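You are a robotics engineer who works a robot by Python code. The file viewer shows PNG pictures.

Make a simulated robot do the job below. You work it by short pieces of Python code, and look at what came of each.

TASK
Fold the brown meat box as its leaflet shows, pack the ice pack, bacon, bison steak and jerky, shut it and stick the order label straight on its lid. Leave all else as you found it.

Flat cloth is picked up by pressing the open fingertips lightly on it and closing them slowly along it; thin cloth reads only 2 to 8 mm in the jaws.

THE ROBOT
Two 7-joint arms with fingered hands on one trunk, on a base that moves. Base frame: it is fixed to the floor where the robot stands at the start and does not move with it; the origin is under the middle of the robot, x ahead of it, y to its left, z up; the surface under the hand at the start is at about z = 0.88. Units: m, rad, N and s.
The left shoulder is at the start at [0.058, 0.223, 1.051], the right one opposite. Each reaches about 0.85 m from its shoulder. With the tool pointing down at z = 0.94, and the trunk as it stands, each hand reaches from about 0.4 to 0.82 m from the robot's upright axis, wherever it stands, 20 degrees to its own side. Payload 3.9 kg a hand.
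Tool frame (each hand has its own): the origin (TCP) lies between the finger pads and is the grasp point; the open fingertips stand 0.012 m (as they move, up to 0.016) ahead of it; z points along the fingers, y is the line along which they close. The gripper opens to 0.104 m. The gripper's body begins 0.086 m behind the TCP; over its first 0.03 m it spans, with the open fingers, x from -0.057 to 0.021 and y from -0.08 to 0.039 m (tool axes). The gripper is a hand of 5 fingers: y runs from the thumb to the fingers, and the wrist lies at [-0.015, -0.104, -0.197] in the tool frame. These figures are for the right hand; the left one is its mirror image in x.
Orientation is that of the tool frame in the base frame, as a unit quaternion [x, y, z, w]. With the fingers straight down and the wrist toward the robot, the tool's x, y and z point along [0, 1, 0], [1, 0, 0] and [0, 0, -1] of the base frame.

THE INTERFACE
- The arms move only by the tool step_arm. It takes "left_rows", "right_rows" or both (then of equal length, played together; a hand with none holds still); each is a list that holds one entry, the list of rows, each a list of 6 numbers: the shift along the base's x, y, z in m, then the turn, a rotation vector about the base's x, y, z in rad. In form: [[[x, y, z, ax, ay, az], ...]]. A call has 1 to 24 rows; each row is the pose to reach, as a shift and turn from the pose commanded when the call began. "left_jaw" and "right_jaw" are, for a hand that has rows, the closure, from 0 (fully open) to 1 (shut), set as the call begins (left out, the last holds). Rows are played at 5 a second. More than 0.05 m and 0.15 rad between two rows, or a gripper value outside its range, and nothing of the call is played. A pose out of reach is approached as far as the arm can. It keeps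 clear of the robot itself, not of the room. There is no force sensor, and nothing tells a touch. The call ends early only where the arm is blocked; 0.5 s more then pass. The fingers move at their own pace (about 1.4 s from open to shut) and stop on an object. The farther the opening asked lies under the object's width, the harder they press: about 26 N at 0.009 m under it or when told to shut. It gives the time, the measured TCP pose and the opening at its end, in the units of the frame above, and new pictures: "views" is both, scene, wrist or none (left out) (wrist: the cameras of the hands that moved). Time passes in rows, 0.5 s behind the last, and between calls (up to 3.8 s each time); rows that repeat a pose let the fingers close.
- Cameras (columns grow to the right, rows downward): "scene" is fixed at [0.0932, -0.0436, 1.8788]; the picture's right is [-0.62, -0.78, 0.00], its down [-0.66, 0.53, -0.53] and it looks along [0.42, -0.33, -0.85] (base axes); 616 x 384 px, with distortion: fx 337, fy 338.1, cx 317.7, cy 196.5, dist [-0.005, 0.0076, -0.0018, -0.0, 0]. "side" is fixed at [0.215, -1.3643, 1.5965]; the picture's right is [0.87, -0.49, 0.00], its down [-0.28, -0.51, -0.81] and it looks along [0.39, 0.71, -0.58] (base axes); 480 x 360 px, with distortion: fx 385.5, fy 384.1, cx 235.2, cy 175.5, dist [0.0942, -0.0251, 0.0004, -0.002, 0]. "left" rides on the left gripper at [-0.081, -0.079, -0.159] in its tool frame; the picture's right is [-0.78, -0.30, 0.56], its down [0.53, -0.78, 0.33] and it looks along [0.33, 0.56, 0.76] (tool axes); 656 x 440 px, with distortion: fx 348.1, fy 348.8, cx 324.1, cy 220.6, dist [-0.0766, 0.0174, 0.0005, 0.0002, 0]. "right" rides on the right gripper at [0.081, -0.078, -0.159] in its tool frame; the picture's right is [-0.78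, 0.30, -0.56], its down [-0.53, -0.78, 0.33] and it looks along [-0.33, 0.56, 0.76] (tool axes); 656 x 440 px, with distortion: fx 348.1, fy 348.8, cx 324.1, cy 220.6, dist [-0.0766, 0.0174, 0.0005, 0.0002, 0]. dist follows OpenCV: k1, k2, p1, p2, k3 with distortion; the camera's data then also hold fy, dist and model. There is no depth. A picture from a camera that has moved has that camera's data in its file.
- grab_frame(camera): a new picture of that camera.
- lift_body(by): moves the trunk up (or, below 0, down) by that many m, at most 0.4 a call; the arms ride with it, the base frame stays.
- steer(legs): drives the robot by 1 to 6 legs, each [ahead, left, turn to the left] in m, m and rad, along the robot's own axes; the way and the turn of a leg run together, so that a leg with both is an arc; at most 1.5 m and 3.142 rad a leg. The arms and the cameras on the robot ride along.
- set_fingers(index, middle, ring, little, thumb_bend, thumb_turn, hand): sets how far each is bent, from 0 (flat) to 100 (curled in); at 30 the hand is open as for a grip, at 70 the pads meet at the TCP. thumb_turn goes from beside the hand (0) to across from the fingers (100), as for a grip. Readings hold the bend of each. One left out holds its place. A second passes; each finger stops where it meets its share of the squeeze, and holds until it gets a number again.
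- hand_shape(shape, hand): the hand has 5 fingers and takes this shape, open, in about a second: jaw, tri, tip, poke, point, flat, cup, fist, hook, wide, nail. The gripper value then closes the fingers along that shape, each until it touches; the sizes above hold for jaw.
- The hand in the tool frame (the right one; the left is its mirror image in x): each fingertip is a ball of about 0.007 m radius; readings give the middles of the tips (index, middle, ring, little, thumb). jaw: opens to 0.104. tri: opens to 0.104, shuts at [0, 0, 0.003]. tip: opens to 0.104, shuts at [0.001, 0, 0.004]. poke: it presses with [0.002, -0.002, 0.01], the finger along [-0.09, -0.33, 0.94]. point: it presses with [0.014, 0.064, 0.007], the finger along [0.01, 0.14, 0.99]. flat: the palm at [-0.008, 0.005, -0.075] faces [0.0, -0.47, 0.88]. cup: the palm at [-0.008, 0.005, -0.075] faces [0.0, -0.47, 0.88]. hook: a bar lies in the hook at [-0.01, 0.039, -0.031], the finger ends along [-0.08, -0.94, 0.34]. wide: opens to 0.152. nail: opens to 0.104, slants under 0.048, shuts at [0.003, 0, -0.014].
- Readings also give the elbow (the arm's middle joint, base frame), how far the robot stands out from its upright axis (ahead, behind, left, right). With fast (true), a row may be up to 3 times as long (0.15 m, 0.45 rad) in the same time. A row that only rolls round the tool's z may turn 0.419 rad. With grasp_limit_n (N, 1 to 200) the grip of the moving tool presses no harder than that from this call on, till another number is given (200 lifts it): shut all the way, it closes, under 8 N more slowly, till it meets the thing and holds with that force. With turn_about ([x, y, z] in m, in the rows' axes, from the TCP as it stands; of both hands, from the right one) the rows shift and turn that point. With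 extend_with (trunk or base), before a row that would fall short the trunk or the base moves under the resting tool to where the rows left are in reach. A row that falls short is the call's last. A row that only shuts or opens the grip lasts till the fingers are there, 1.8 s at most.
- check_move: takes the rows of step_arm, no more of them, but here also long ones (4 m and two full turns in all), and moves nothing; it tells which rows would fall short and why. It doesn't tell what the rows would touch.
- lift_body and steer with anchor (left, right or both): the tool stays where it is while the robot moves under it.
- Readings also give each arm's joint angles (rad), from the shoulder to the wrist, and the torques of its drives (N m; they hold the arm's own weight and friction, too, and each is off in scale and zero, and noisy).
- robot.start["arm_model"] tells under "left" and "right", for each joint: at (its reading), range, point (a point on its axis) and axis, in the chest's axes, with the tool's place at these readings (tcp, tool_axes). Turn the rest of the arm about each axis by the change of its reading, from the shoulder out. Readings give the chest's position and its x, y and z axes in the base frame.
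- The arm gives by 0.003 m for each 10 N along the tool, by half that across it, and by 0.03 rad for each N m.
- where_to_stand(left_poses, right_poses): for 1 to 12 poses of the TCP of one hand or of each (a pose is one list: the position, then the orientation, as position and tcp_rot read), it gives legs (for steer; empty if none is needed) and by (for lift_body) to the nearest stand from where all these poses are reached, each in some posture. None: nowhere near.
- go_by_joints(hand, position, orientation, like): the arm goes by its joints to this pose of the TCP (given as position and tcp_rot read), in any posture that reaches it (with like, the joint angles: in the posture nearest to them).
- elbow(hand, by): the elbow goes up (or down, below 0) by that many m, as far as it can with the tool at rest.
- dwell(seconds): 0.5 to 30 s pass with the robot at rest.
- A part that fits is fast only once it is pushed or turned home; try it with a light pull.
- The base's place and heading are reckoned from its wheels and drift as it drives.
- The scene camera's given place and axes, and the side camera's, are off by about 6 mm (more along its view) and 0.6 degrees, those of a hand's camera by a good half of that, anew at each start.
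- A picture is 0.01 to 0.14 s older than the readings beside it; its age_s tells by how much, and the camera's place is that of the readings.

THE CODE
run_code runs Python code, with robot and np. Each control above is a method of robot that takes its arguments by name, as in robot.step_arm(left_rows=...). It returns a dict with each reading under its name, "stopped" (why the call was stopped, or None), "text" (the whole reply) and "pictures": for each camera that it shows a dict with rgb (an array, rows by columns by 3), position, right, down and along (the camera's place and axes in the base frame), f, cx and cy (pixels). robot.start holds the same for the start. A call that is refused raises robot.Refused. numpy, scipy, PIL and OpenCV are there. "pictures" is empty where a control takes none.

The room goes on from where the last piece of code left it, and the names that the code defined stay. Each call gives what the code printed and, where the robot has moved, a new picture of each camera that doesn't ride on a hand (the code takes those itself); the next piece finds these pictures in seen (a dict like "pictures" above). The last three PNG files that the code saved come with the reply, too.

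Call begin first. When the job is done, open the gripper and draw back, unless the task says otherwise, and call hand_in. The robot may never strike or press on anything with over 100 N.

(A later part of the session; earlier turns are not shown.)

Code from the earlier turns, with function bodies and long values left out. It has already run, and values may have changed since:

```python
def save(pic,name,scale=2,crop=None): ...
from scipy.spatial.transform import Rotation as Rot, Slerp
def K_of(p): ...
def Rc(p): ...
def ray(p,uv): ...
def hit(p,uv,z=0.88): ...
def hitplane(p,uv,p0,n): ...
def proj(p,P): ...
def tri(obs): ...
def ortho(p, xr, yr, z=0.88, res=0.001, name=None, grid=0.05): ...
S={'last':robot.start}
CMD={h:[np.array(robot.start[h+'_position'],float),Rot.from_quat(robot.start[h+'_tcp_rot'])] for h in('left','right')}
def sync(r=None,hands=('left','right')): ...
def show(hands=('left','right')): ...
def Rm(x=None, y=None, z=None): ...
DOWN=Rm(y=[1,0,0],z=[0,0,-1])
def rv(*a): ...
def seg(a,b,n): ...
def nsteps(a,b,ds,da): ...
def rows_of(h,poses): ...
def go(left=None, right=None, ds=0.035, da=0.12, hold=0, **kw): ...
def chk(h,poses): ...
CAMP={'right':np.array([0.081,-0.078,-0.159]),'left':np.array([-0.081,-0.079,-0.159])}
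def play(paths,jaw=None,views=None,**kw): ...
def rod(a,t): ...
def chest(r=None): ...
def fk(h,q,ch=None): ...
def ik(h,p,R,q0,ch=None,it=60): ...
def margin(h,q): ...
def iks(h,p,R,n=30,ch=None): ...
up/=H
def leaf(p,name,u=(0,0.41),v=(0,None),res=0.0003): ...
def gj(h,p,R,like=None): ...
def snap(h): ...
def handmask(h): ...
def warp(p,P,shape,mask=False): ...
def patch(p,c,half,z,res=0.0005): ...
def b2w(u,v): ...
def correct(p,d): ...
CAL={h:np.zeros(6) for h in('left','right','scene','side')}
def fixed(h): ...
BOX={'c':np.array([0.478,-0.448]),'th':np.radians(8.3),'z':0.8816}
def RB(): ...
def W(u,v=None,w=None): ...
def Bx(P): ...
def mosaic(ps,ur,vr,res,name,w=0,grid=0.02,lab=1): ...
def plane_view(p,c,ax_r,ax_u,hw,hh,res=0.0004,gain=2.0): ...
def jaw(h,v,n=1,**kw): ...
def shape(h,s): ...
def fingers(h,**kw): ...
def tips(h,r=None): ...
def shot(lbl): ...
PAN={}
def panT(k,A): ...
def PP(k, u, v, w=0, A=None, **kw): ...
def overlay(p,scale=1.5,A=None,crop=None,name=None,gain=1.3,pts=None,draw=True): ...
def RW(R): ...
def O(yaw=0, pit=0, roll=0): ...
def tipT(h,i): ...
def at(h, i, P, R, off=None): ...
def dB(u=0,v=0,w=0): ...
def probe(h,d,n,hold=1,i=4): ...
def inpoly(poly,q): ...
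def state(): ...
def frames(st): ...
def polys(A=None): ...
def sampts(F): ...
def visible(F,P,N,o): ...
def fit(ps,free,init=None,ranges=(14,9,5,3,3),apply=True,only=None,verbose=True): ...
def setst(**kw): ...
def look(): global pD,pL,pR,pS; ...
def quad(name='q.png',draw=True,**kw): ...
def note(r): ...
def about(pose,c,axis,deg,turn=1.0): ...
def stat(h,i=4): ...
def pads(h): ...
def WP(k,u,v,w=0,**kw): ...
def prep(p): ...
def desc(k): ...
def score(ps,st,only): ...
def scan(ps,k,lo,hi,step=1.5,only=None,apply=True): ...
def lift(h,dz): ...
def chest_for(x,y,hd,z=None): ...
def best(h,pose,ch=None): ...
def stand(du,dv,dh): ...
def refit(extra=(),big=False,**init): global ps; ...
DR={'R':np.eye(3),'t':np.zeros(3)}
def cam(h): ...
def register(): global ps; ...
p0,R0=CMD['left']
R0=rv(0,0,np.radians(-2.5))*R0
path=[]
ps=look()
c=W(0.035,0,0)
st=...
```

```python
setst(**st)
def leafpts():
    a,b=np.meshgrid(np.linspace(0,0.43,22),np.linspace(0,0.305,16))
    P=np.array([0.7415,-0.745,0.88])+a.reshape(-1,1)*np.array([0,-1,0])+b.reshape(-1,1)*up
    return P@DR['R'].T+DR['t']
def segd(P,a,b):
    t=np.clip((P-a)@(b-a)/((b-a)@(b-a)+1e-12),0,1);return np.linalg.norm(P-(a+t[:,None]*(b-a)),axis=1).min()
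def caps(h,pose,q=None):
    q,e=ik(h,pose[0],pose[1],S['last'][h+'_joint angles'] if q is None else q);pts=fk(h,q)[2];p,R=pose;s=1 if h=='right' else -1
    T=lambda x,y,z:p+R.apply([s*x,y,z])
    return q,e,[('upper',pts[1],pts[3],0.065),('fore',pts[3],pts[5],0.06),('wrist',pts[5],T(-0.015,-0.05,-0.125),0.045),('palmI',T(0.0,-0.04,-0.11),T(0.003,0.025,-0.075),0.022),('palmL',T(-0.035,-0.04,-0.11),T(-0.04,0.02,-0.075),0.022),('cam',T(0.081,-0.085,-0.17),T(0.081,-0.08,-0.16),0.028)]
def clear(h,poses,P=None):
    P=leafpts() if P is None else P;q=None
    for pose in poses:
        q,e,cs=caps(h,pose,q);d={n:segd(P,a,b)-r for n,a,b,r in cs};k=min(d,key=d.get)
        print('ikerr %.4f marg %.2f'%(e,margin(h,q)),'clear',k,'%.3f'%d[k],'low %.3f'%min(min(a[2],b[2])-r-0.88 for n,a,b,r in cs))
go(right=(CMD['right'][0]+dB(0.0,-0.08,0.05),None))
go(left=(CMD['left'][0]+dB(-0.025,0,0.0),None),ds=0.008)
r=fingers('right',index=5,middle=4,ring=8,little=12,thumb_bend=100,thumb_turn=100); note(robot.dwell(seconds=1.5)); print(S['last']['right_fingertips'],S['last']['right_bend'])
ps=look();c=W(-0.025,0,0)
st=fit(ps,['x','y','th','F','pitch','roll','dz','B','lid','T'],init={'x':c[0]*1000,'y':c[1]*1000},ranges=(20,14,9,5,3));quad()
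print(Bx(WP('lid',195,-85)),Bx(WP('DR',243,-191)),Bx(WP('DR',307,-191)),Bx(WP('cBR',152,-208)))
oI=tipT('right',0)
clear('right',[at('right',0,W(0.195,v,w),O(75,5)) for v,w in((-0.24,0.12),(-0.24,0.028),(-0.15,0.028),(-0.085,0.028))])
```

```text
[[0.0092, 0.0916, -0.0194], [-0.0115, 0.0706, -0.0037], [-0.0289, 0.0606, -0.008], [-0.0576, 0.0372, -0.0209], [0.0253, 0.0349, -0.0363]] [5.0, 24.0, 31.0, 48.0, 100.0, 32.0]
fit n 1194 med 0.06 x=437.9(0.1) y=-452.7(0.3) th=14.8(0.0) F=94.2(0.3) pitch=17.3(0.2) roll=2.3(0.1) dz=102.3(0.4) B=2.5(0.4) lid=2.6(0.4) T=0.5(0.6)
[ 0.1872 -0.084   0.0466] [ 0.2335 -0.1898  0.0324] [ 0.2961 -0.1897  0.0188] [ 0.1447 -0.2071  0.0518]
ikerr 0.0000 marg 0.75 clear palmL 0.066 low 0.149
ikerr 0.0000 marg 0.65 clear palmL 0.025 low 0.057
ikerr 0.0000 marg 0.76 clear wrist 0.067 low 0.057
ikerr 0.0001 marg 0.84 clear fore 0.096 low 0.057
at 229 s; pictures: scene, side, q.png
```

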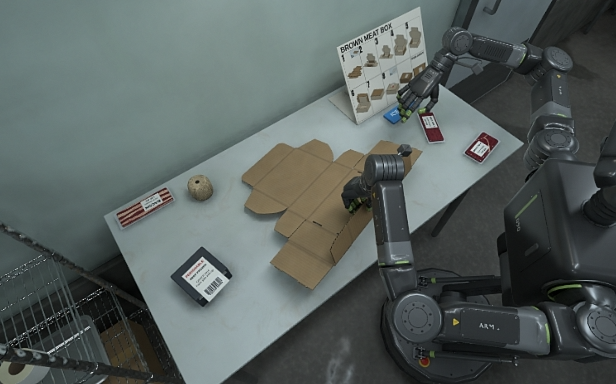

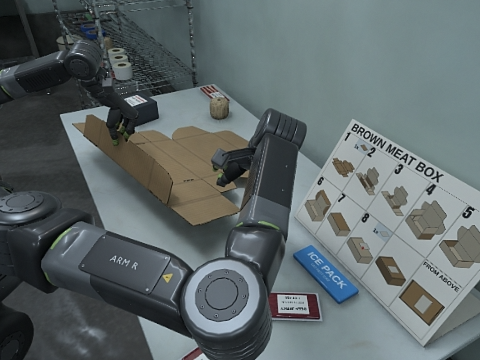

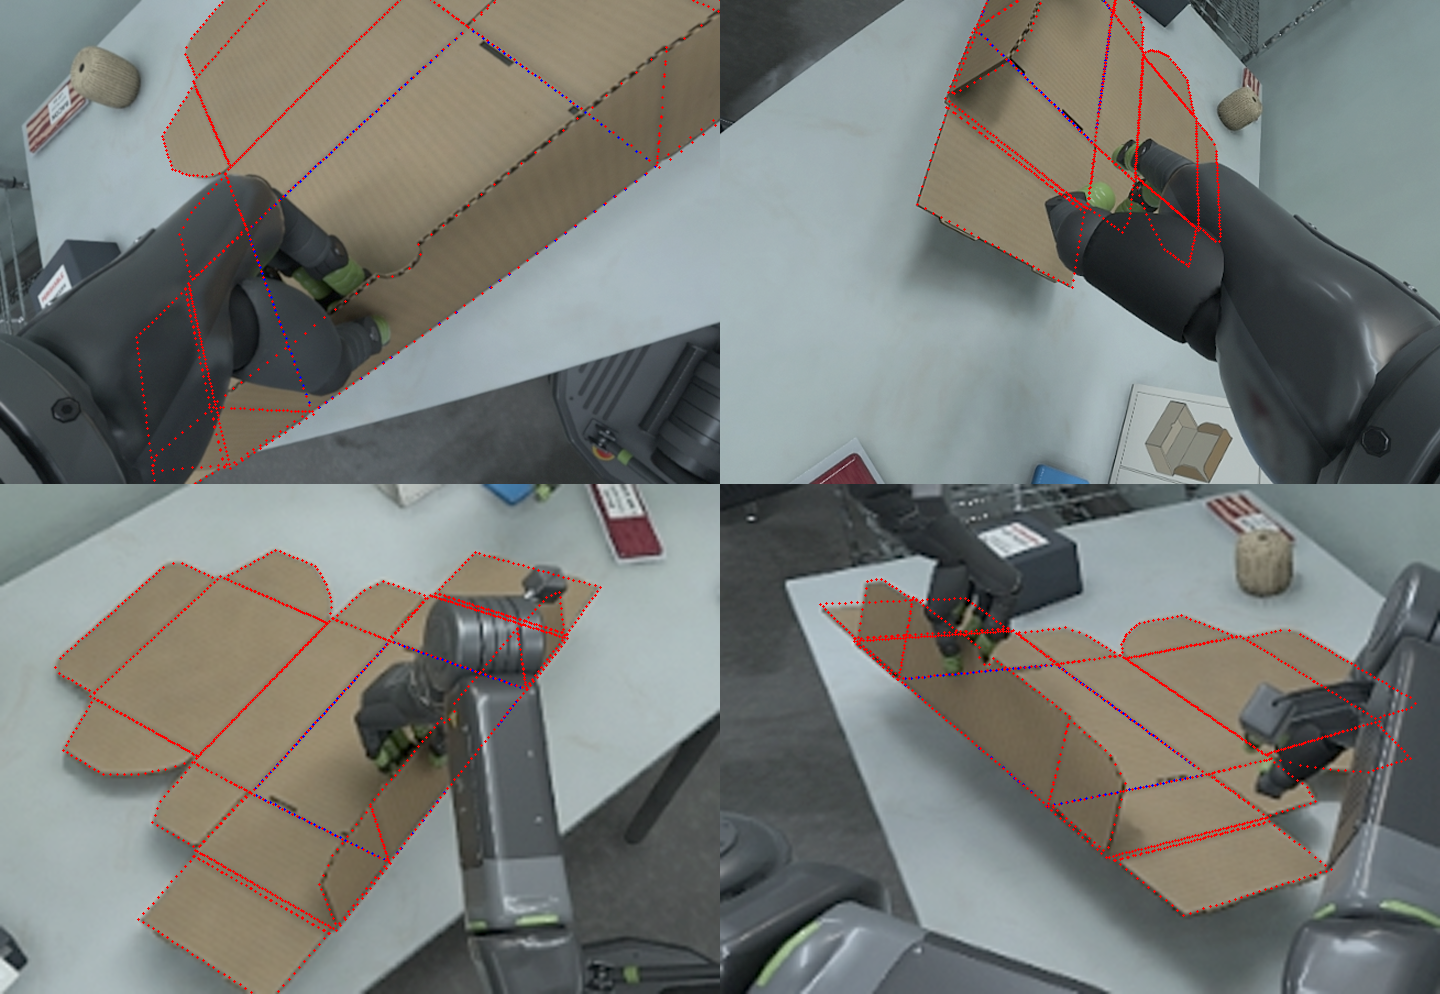

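```python
p0,R0=CMD['left']
go(left=(p0+dB(0.04,0,0.07),Rot.from_rotvec(dB(np.radians(-5),np.radians(8),np.radians(-3)))*R0),ds=0.01,hold=3)
print(S['last']['right_fingertips'],S['last']['right_bend'])
ps=look();c=W(0.022,0,0)
st=fit(ps,['x','y','th','F','pitch','roll','dz','B','lid','T'],init={'x':c[0]*1000,'y':c[1]*1000,'pitch':27,'dz':160,'roll':0,'th':13},ranges=(30,20,14,9,5,3));quad()
print(Bx(WP('lid',195,-85)),Bx(WP('DR',243,-191)),Bx(WP('DR',307,-191)),Bx(WP('cBR',152,-208)),Bx(WP('IR',81,-300)))
```

```text
[[0.0092, 0.0916, -0.0194], [-0.0111, 0.1011, -0.0136], [-0.0306, 0.0893, -0.0148], [-0.0518, 0.0682, -0.0282], [0.0365, 0.0399, -0.0456]] [5.0, 4.0, 7.0, 13.0, 100.0, 13.0]
fit n 964 med 0.06 x=463.9(0.1) y=-448.0(0.3) th=13.6(0.0) F=96.2(0.3) pitch=26.6(0.1) roll=-0.1(0.1) dz=163.4(0.3) B=2.1(0.4) lid=3.0(0.4) T=-0.1(0.5)
[ 0.1766 -0.085   0.0811] [ 0.2213 -0.1911  0.0637] [ 0.2809 -0.1911  0.0403] [ 0.137  -0.208   0.0978] [ 0.073  -0.3     0.1284]
at 232 s; pictures: scene, side, q.png
```

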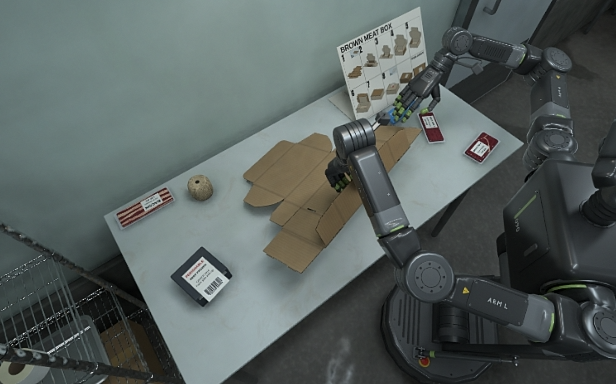

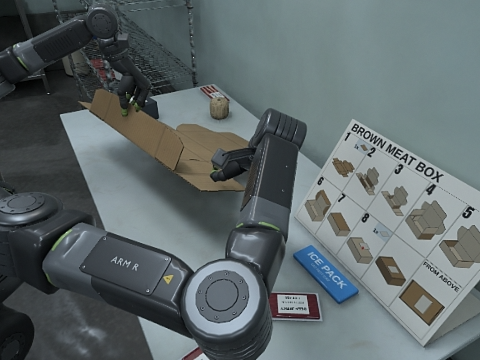

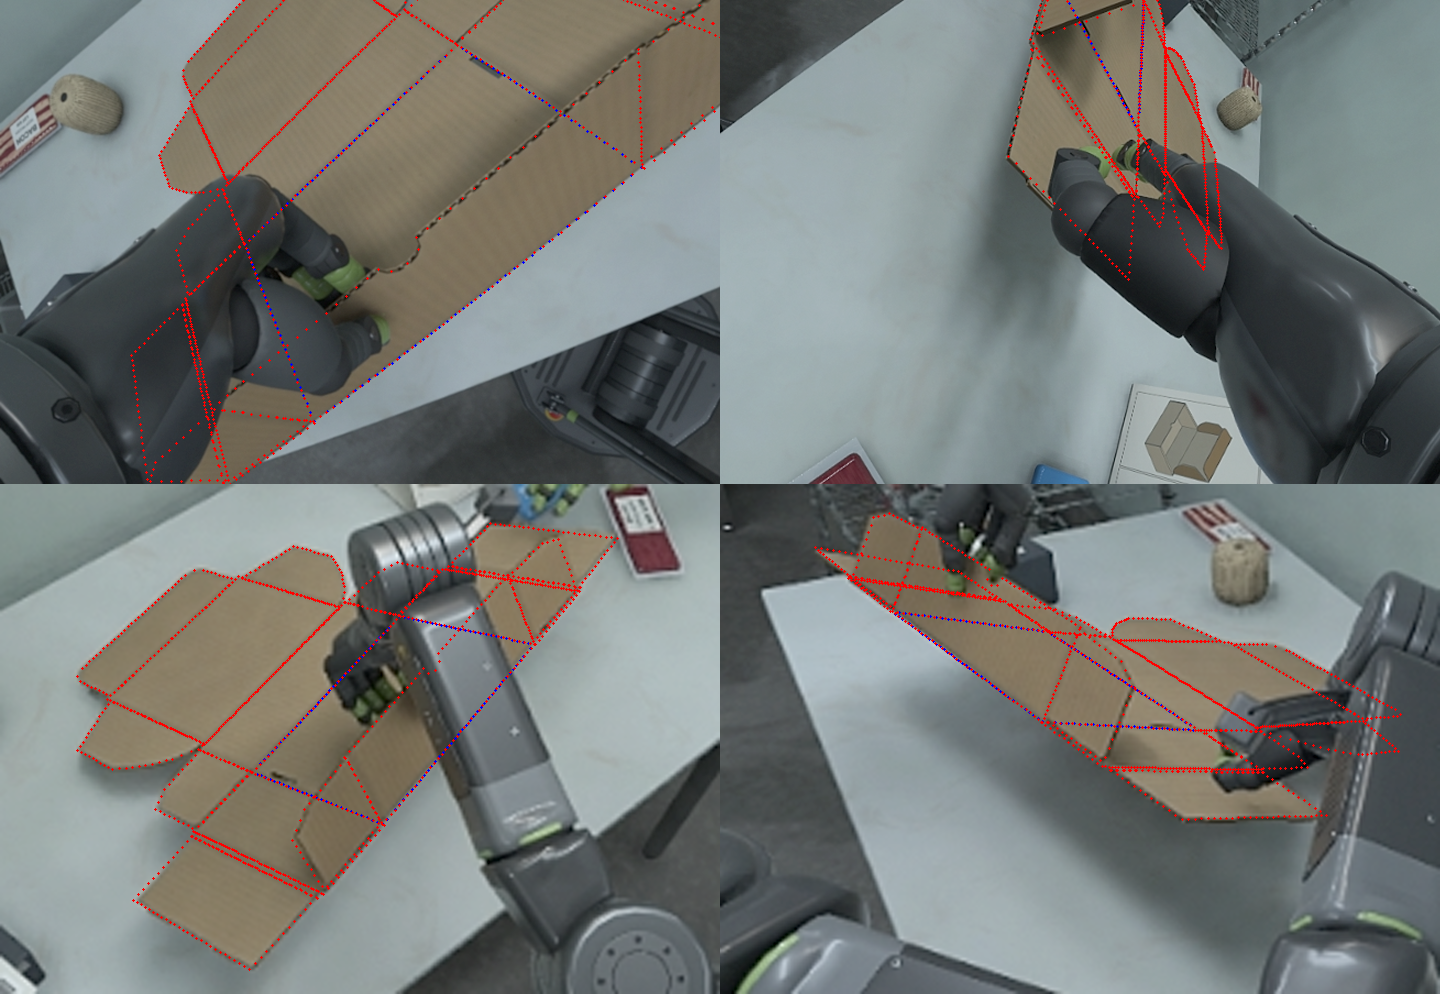

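```python
go(right=(CMD['right'][0]+dB(0.0,-0.06,0.02),None))
go(left=(CMD['left'][0]+dB(-0.03,0.025,0.0),None),ds=0.008,hold=2)
r=fingers('right',thumb_turn=100); print(r['right_bend']); r=note(robot.dwell(seconds=2)); print(r['right_bend'],r['right_fingertips'][4])
ps=look();c=W(-0.03,0.022,0)
st=fit(ps,['x','y','th','F','pitch','roll','dz','B','lid','T'],init={'x':c[0]*1000,'y':c[1]*1000},ranges=(20,14,9,5,3));quad()
print(Bx(WP('lid',195,-85)),Bx(WP('DR',243,-191)),Bx(WP('DR',307,-191)),Bx(WP('cBR',152,-208)),Bx(WP('IR',81,-300)))
INS=[at('right',0,W(0.18,v,w),O(y,5)) for v,w,y in((-0.235,0.15,80),(-0.235,0.033,80),(-0.16,0.033,90),(-0.085,0.033,98))]
clear('right',INS)
for p,R in INS: print(Bx(p+R.apply(CAMP['right'])))
```

```text
[5.0, 4.0, 7.0, 13.0, 100.0, 12.0]
[5.0, 4.0, 7.0, 13.0, 100.0, 13.0] [0.0365, 0.0399, -0.0456]
fit n 1015 med 0.18 x=429.1(0.1) y=-434.5(0.3) th=11.4(0.0) F=95.9(0.3) pitch=26.7(0.2) roll=0.2(0.1) dz=163.0(0.4) B=2.1(0.4) lid=2.8(0.4) T=0.5(0.5)
[ 0.1763 -0.0849  0.0798] [ 0.2208 -0.1908  0.0615] [ 0.2802 -0.1908  0.0377] [ 0.1366 -0.2079  0.0961] [ 0.0725 -0.2999  0.1264]
ikerr 0.0001 marg 0.79 clear palmL 0.109 low 0.179
ikerr 0.0000 marg 0.69 clear palmL 0.057 low 0.062
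ikerr 0.0000 marg 0.75 clear fore 0.064 low 0.062
ikerr 0.0000 marg 0.68 clear fore 0.072 low 0.062
[ 0.0778 -0.4009  0.2743]
[ 0.0778 -0.4009  0.1573]
[ 0.1082 -0.3411  0.1573]
[ 0.1341 -0.2744  0.1573]
at 237 s; pictures: scene, side, q.png
```

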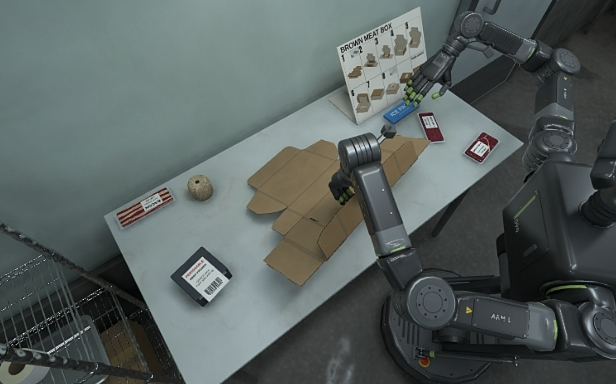

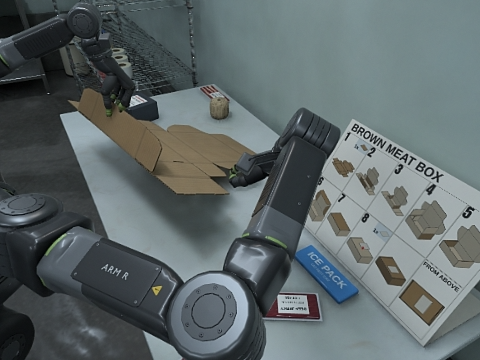

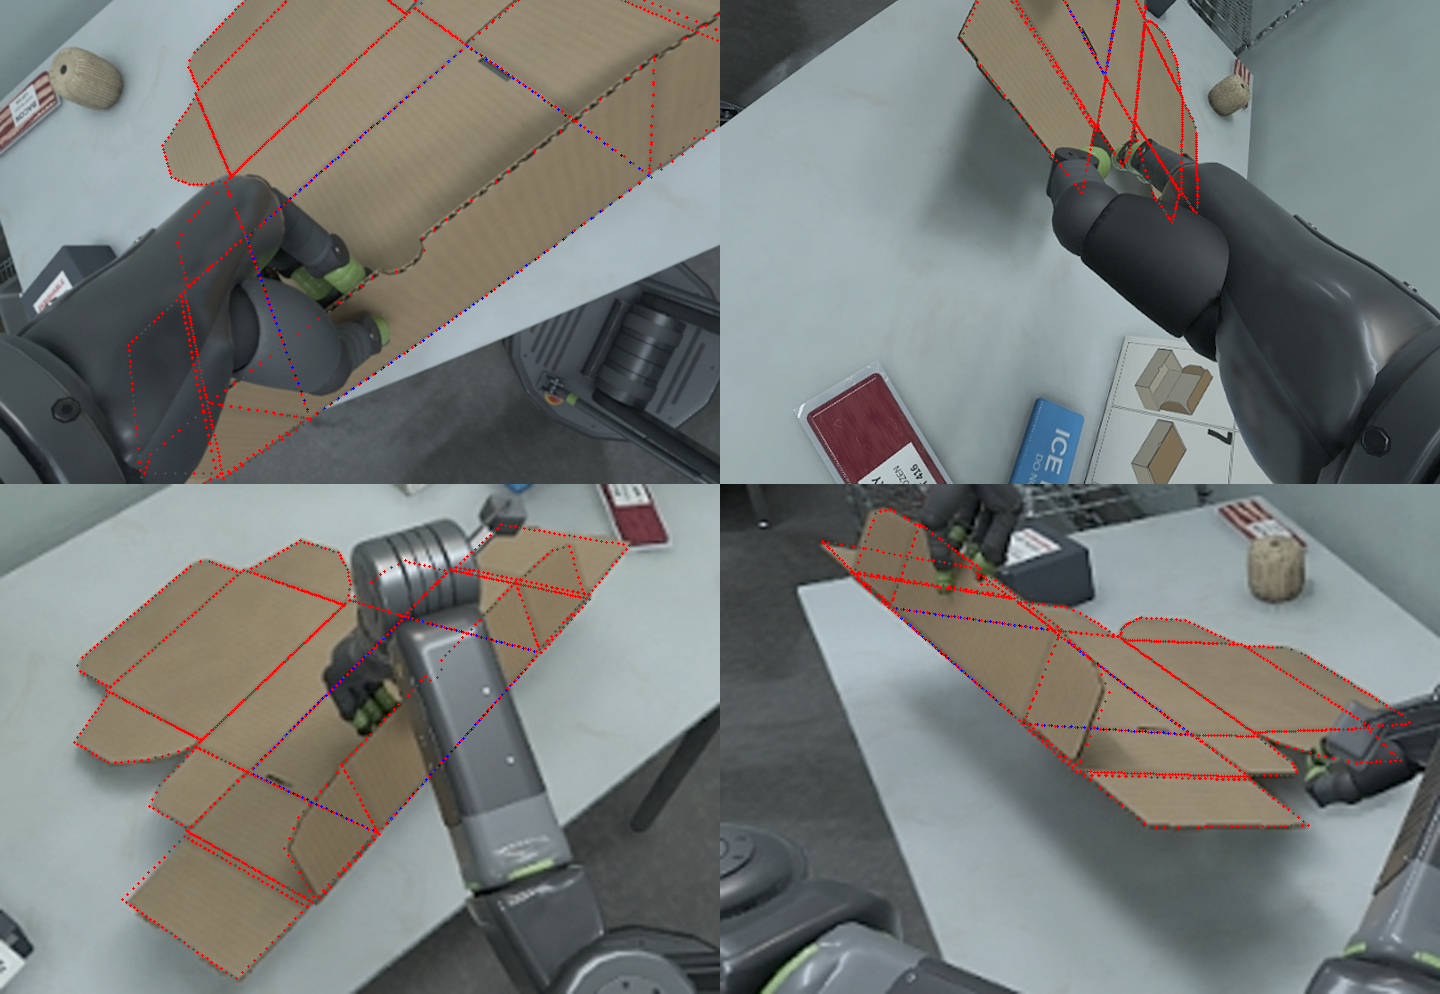

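```python
go(right=(CMD['right'][0]+dB(0.0,-0.03,0.02),None))
shape('right','poke'); r=note(robot.dwell(seconds=1.5)); print(r['right_bend'],r['right_fingertips'][4])
r=fingers('right',index=5,middle=4,ring=8,little=12); r=note(robot.dwell(seconds=3.5)); print(r['right_bend'],r['right_fingertips'])
ps=look();quad()
```

```text
[71.0, 93.0, 95.0, 96.0, 100.0, 100.0] [0.0063, -0.0029, -0.0412]
[23.0, 5.0, 12.0, 15.0, 100.0, 100.0] [[0.0094, 0.0691, -0.0029], [-0.0107, 0.1002, -0.013], [-0.0307, 0.0844, -0.0127], [-0.0491, 0.0672, -0.0272], [0.0063, -0.0029, -0.0412]]
at 245 s; pictures: scene, side, q.png
```

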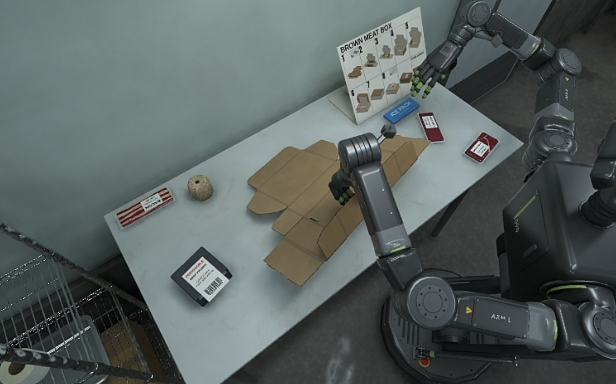

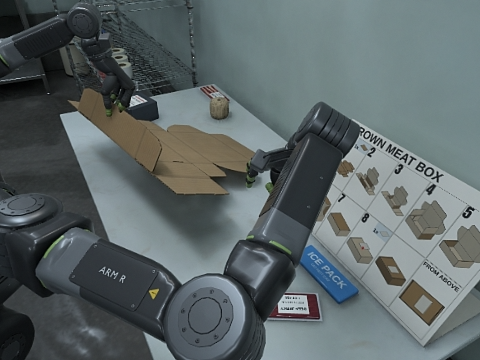

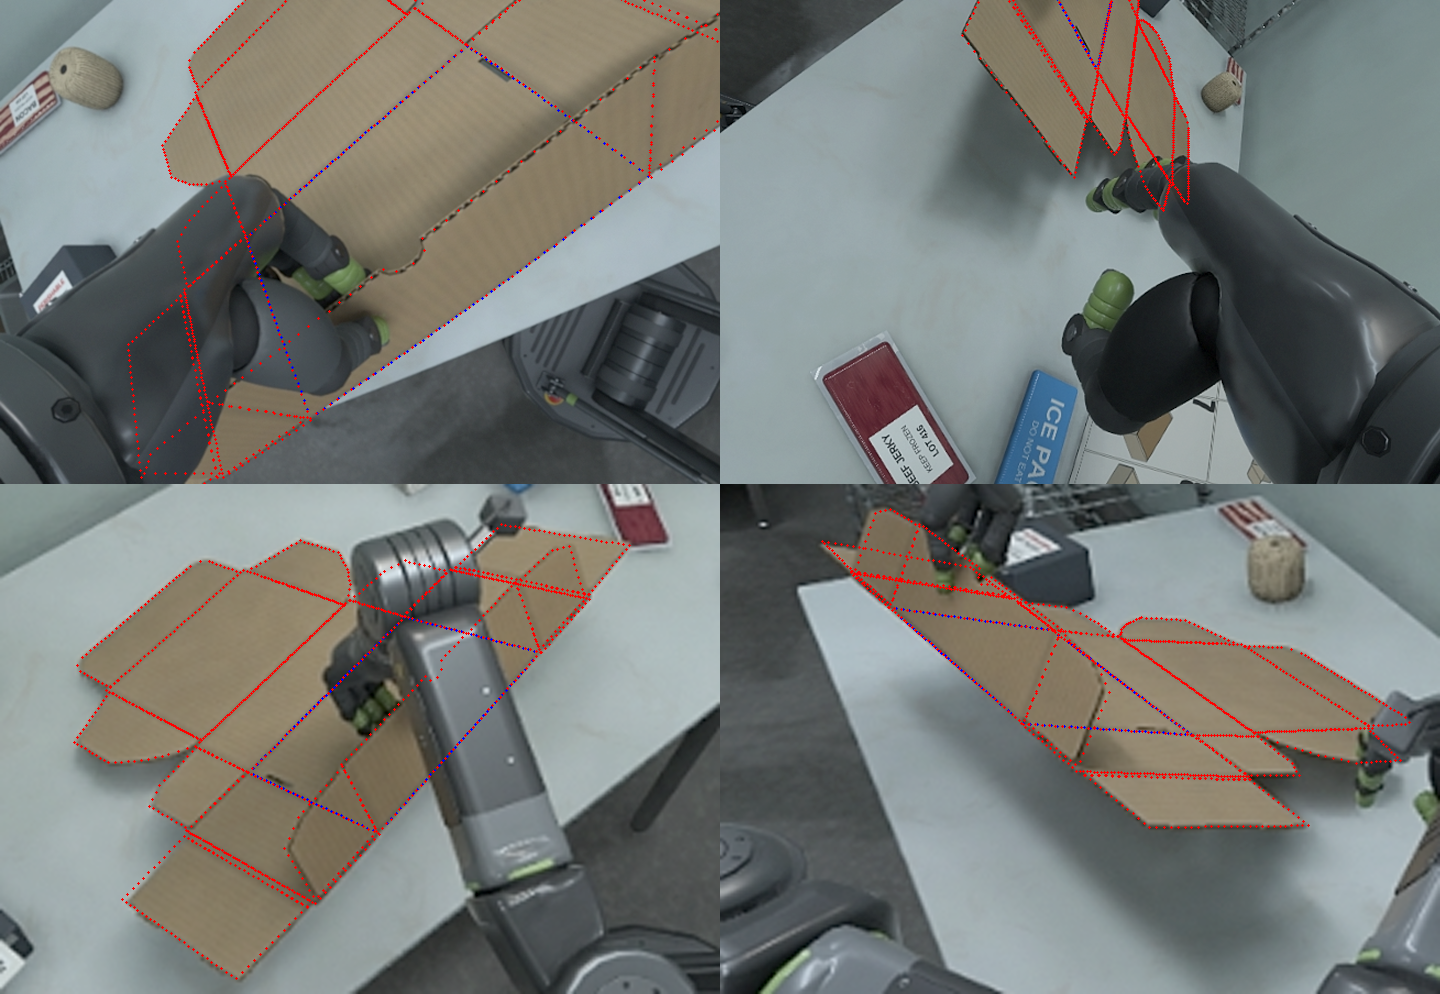

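```python
r=fingers('right',index=5); r=note(robot.dwell(seconds=1.5)); print(r['right_bend'],r['right_fingertips'])
oI=tipT('right',0)
INS=[at('right',0,W(0.18,v,w),O(y,4)) for v,w,y in((-0.25,0.17,80),(-0.235,0.033,80),(-0.16,0.033,90),(-0.085,0.033,98))]
go(right=INS[0],ds=0.02); go(right=INS[1],ds=0.015,hold=1); stat('right',0); print(Bx(tips('right')))
ps=look();quad()
```

```text
[4.0, 4.0, 8.0, 11.0, 100.0, 100.0] [[0.0108, 0.0913, -0.0192], [-0.0114, 0.1009, -0.0132], [-0.0307, 0.0895, -0.0147], [-0.0495, 0.0688, -0.0284], [0.0063, -0.0029, -0.0412]]
r err [ 0.5 -0.5 -0.2] tip [ 180.  -235.5   33. ] tq [10.71, 6.33, 6.81, 1.23, 0.69, 0.21, 0.06]
[[ 0.18   -0.2355  0.033 ]
 [ 0.2036 -0.2293  0.0277]
 [ 0.2207 -0.2439  0.0284]
 [ 0.2356 -0.2684  0.0405]
 [ 0.1684 -0.3304  0.0482]]
at 254 s; pictures: scene, side, q.png
```

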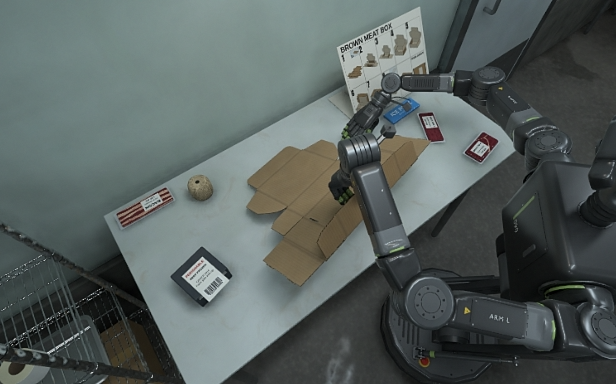

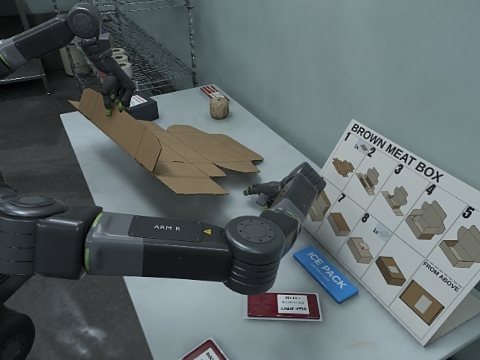

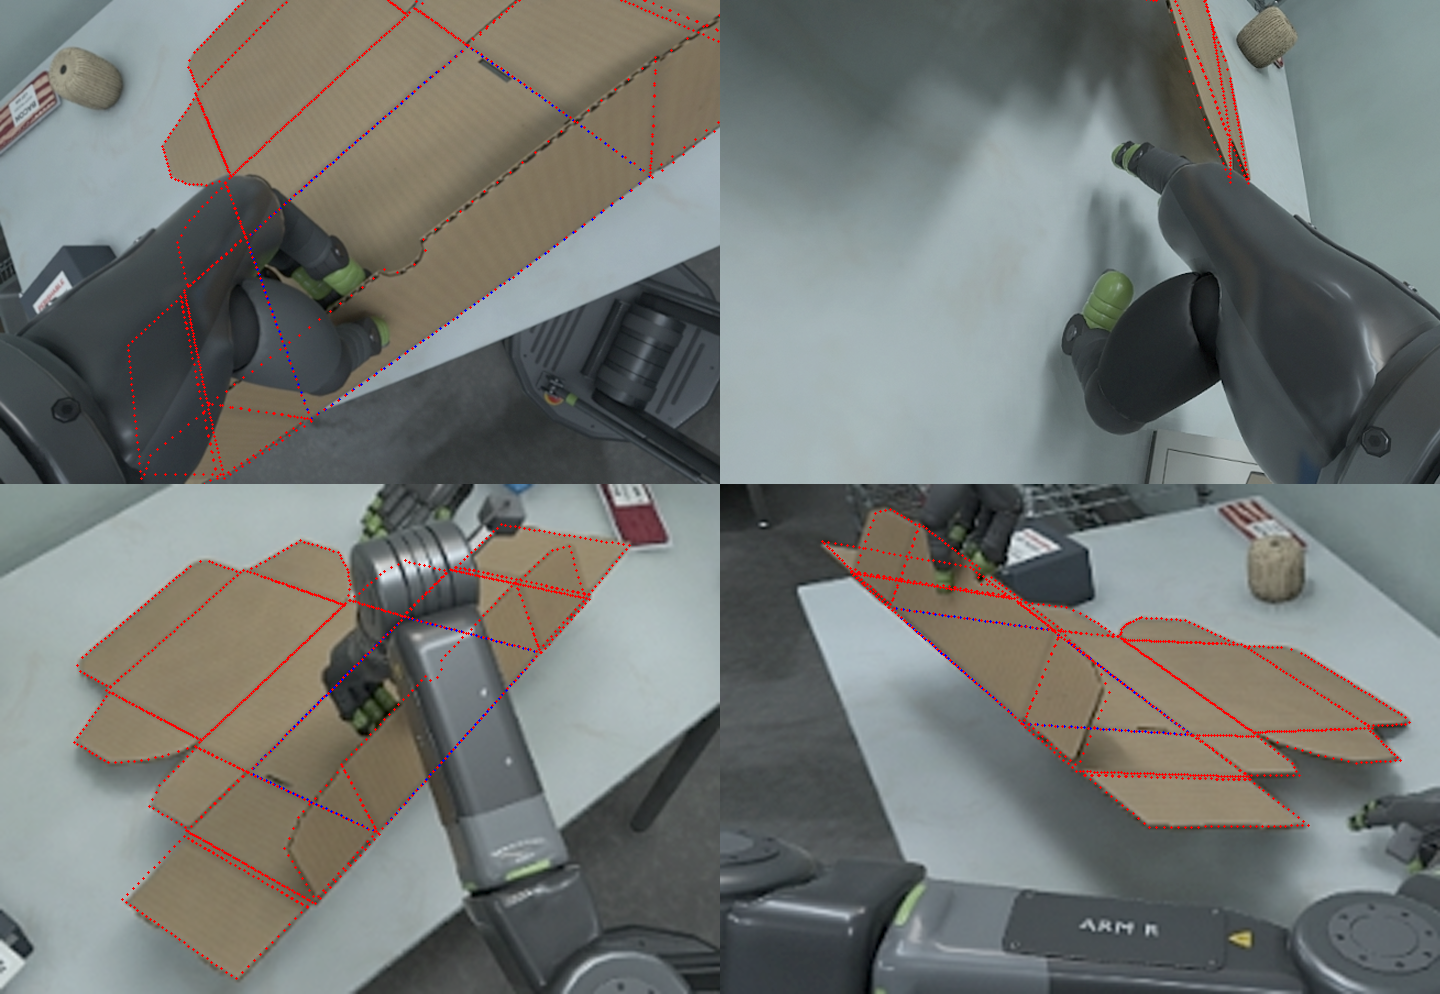

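```python
go(right=INS[2:],ds=0.012,hold=1); stat('right',0)
print(Bx(CMD['left'][0]), (RB().inv()*CMD['left'][1]*DOWN.inv()).as_rotvec()*57.3)
ps=look();st=fit(ps,['x','y','th','F','pitch','roll','dz','B','lid','T','DR'],ranges=(14,9,5,3));quad()
```

```text
r err [0.9 0.9 0.5] tip [181.  -84.2  33.7] tq [15.82, 2.33, 4.82, 2.14, 0.89, 0.25, 0.05]
[-0.0457  0.0344  0.253 ] [-5.4923 27.5495 -6.7292]
fit n 412 med 0.44 x=423.5(0.5) y=-429.4(0.6) th=12.3(0.2) F=91.8(1.1) pitch=28.6(0.5) roll=-5.6(0.2) dz=159.5(0.8) B=8.4(1.3) lid=4.3(1.0) T=-9.1(0.5) DR=-41.0(4.5)
at 258 s; pictures: scene, side, q.png
```

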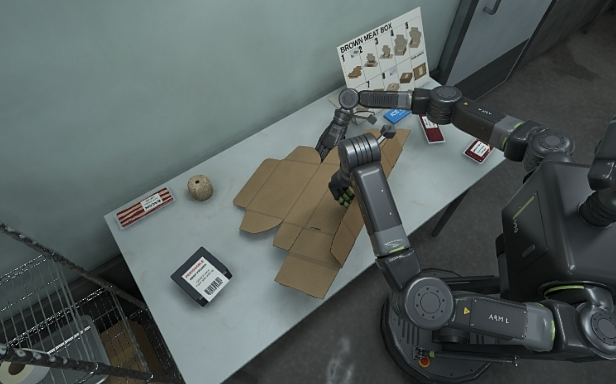

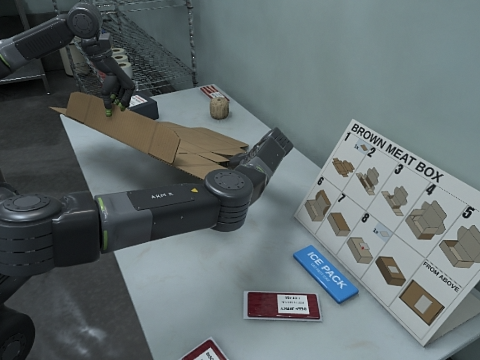

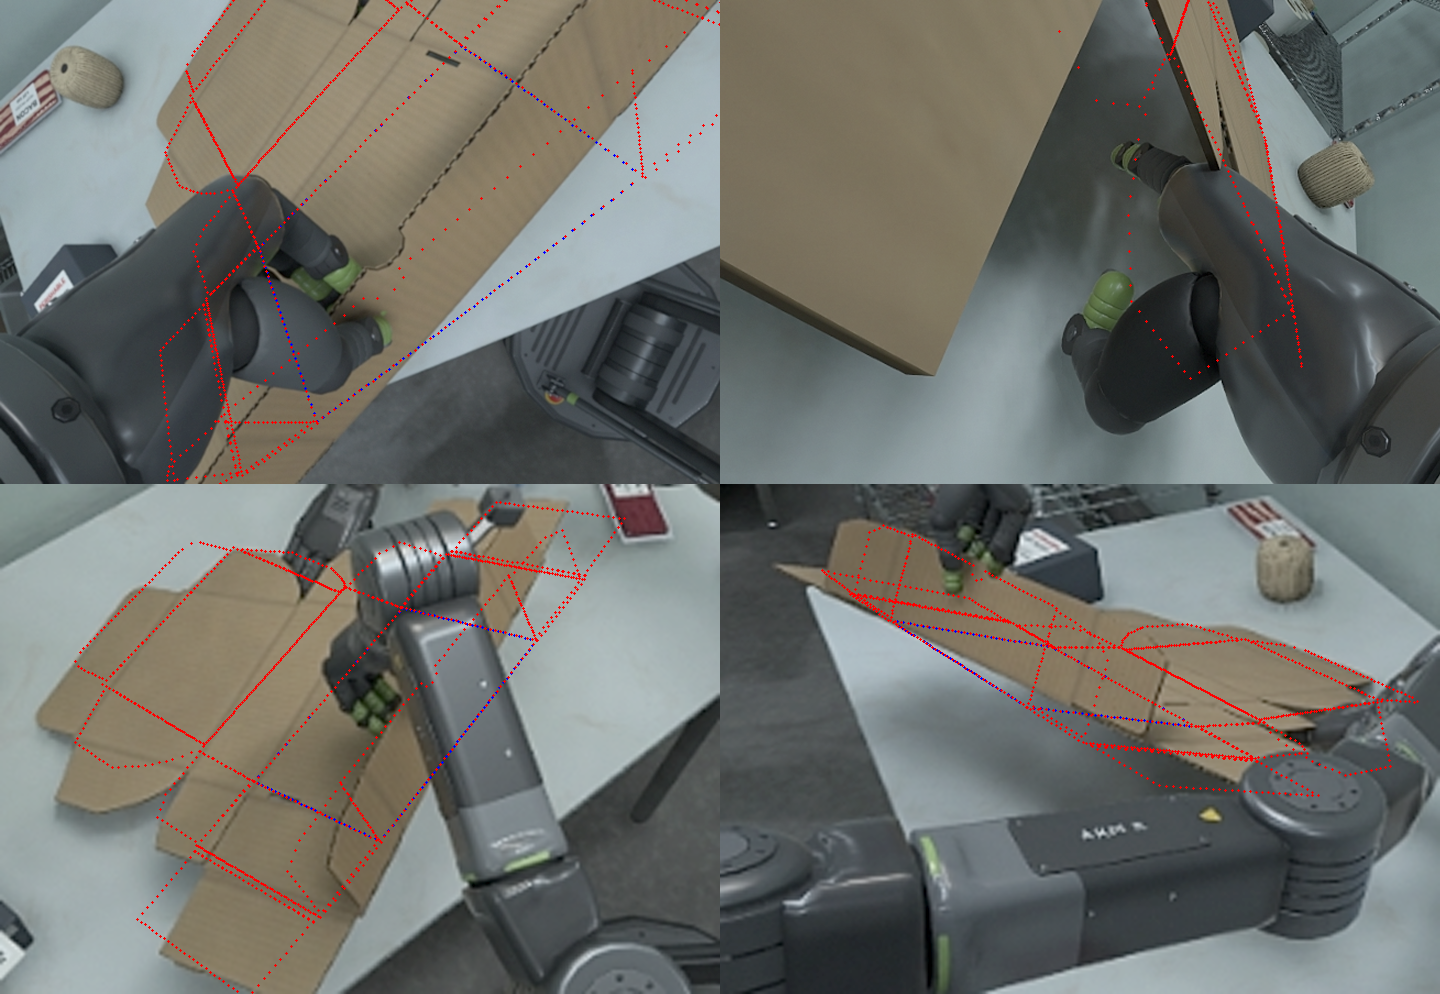

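```python
setst(DR=0,B=2,lid=3,T=0,F=95,roll=0,pitch=27,dz=162)
c=np.array([0.425,-0.425])
bestv=None
for th_ in(22,25,28):
  for ro in(0,-5):
    st=fit(ps,['x','y','th','F','pitch','roll','dz'],init={'x':c[0]*1000,'y':c[1]*1000,'th':th_,'roll':ro},ranges=(30,20,14,9,5,3),apply=False)
    sc=score(ps,st,list(PAN))
    if bestv is None or sc>bestv[0]: bestv=(sc,st)
setst(**bestv[1]); st=fit(ps,['x','y','th','F','pitch','roll','dz','B','lid','T','DR'],ranges=(9,5,3));quad()
print(Bx(WP('lid',195,-85)),Bx(WP('DR',243,-191)),Bx(WP('DR',307,-191)),Bx(WP('cBR',152,-208)),Bx(WP('IR',81,-300))); print(Bx(tips('right')),Bx(CMD['right'][0]+CMD['right'][1].apply(CAMP['right'])))
```

```text
fit n 912 med 0.17 x=431.0(0.1) y=-422.9(0.1) th=24.1(0.0) F=96.2(0.2) pitch=26.7(0.1) roll=-0.4(0.1) dz=167.5(0.4)
fit n 910 med 0.17 x=430.0(0.1) y=-420.9(0.3) th=24.0(0.0) F=95.8(0.2) pitch=26.9(0.1) roll=-0.9(0.1) dz=168.9(0.4)
fit n 909 med 0.18 x=431.2(0.1) y=-423.4(0.1) th=24.1(0.0) F=96.2(0.2) pitch=26.7(0.1) roll=-0.4(0.1) dz=167.6(0.4)
fit n 911 med 0.18 x=429.9(0.1) y=-420.9(0.3) th=24.0(0.0) F=95.8(0.2) pitch=26.9(0.1) roll=-0.9(0.1) dz=168.9(0.4)
fit n 908 med 0.17 x=430.0(0.2) y=-421.0(0.3) th=24.0(0.1) F=95.8(0.2) pitch=26.9(0.1) roll=-0.9(0.1) dz=168.9(0.4)
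fit n 912 med 0.17 x=429.9(0.1) y=-420.8(0.3) th=24.0(0.0) F=95.8(0.2) pitch=26.9(0.1) roll=-0.9(0.1) dz=168.9(0.4)
fit n 903 med 0.17 x=430.1(0.2) y=-421.0(0.3) th=23.9(0.1) F=97.0(0.4) pitch=26.2(0.2) roll=-1.0(0.1) dz=167.3(0.4) B=1.9(0.4) lid=2.7(0.4) T=-1.8(0.5) DR=-5.3(1.0)
[ 0.1772 -0.0857  0.0869] [ 0.2198 -0.1916  0.0646] [ 0.2792 -0.1917  0.041 ] [ 0.1381 -0.2085  0.1056] [ 0.0743 -0.3002  0.1374]
[[ 0.152  -0.1333  0.0337]
 [ 0.1749 -0.1251  0.0283]
 [ 0.1932 -0.1381  0.029 ]
 [ 0.2081 -0.1573  0.0441]
 [ 0.1489 -0.2289  0.0489]] [ 0.0668 -0.3065  0.1606]
at 258 s; pictures: q.png
```

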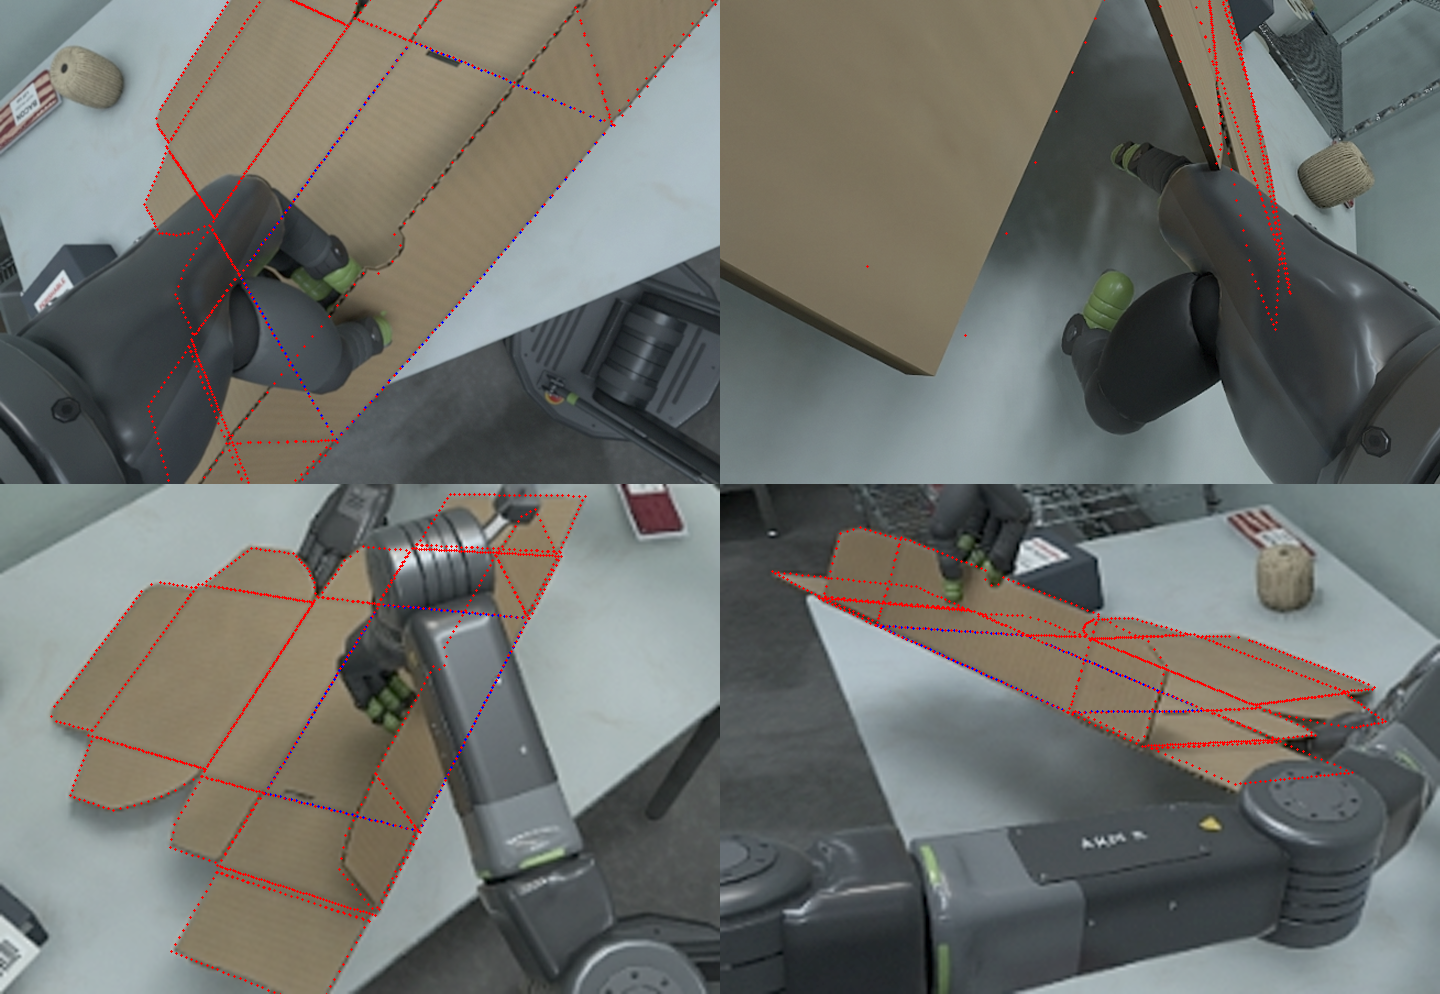

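```python
AX=np.array([0,0.883,0.469])
def OF(h,yaw,slope,roll): return O(yaw,28-slope)*Rot.from_rotvec(AX*np.radians(roll)*(1 if h=='right' else -1))
go(right=at('right',0,W(0.175,-0.20,0.045),OF('right',90,20,10)),ds=0.012)
go(right=at('right',0,W(0.185,-0.23,0.045),OF('right',88,13,22)),ds=0.012,hold=1)
p0,R0=CMD['left']; go(left=(p0,rv(0,0,np.radians(-4))*R0),da=0.02,hold=2)
ps=look(); bestv=None
for th_ in(10,14,18,22):
    st=fit(ps,['x','y','th','F','pitch','roll','dz'],init={'th':th_,'DR':0},ranges=(30,20,14,9,5,3),apply=False,verbose=False); sc=score(ps,st,list(PAN))
    if bestv is None or sc>bestv[0]: bestv=(sc,st)
setst(**bestv[1]); st=fit(ps,['x','y','th','F','pitch','roll','dz','B','lid','T','DR'],ranges=(9,5,3));quad()
print(Bx(WP('lid',195,-85)),Bx(WP('DR',243,-191)),Bx(WP('DR',307,-191)),Bx(WP('cBR',152,-208)),Bx(WP('IR',81,-300))); print(Bx(tips('right')),Bx(CMD['right'][0]+CMD['right'][1].apply(CAMP['right'])))
```

```text
!! right hand out of reach, approached as far as the arm can row 4 (row 4: the arm is stretched; short by 0.012 m and 0.035 rad)
!! right hand out of reach, approached as far as the arm can row 1 (row 1: the arm is stretched; short by 0.011 m and 0.052 rad)
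fit n 858 med 0.09 x=431.0(0.2) y=-423.7(0.4) th=22.0(0.1) F=95.7(0.3) pitch=26.1(0.2) roll=-0.5(0.1) dz=166.7(0.5) B=1.6(0.4) lid=2.4(0.4) T=-0.2(0.5) DR=1.1(0.5)
[ 0.177  -0.0853  0.0853] [ 0.2222 -0.1914  0.0694] [ 0.2815 -0.1914  0.0454] [ 0.1376 -0.2083  0.1031] [ 0.0737 -0.3001  0.1344]
[[ 0.1687 -0.1603  0.0397]
 [ 0.1908 -0.151   0.0328]
 [ 0.2102 -0.159   0.0374]
 [ 0.2285 -0.1863  0.0408]
 [ 0.1705 -0.2565  0.0513]] [ 0.1024 -0.3413  0.167 ]
at 263 s; pictures: scene, side, q.png
```

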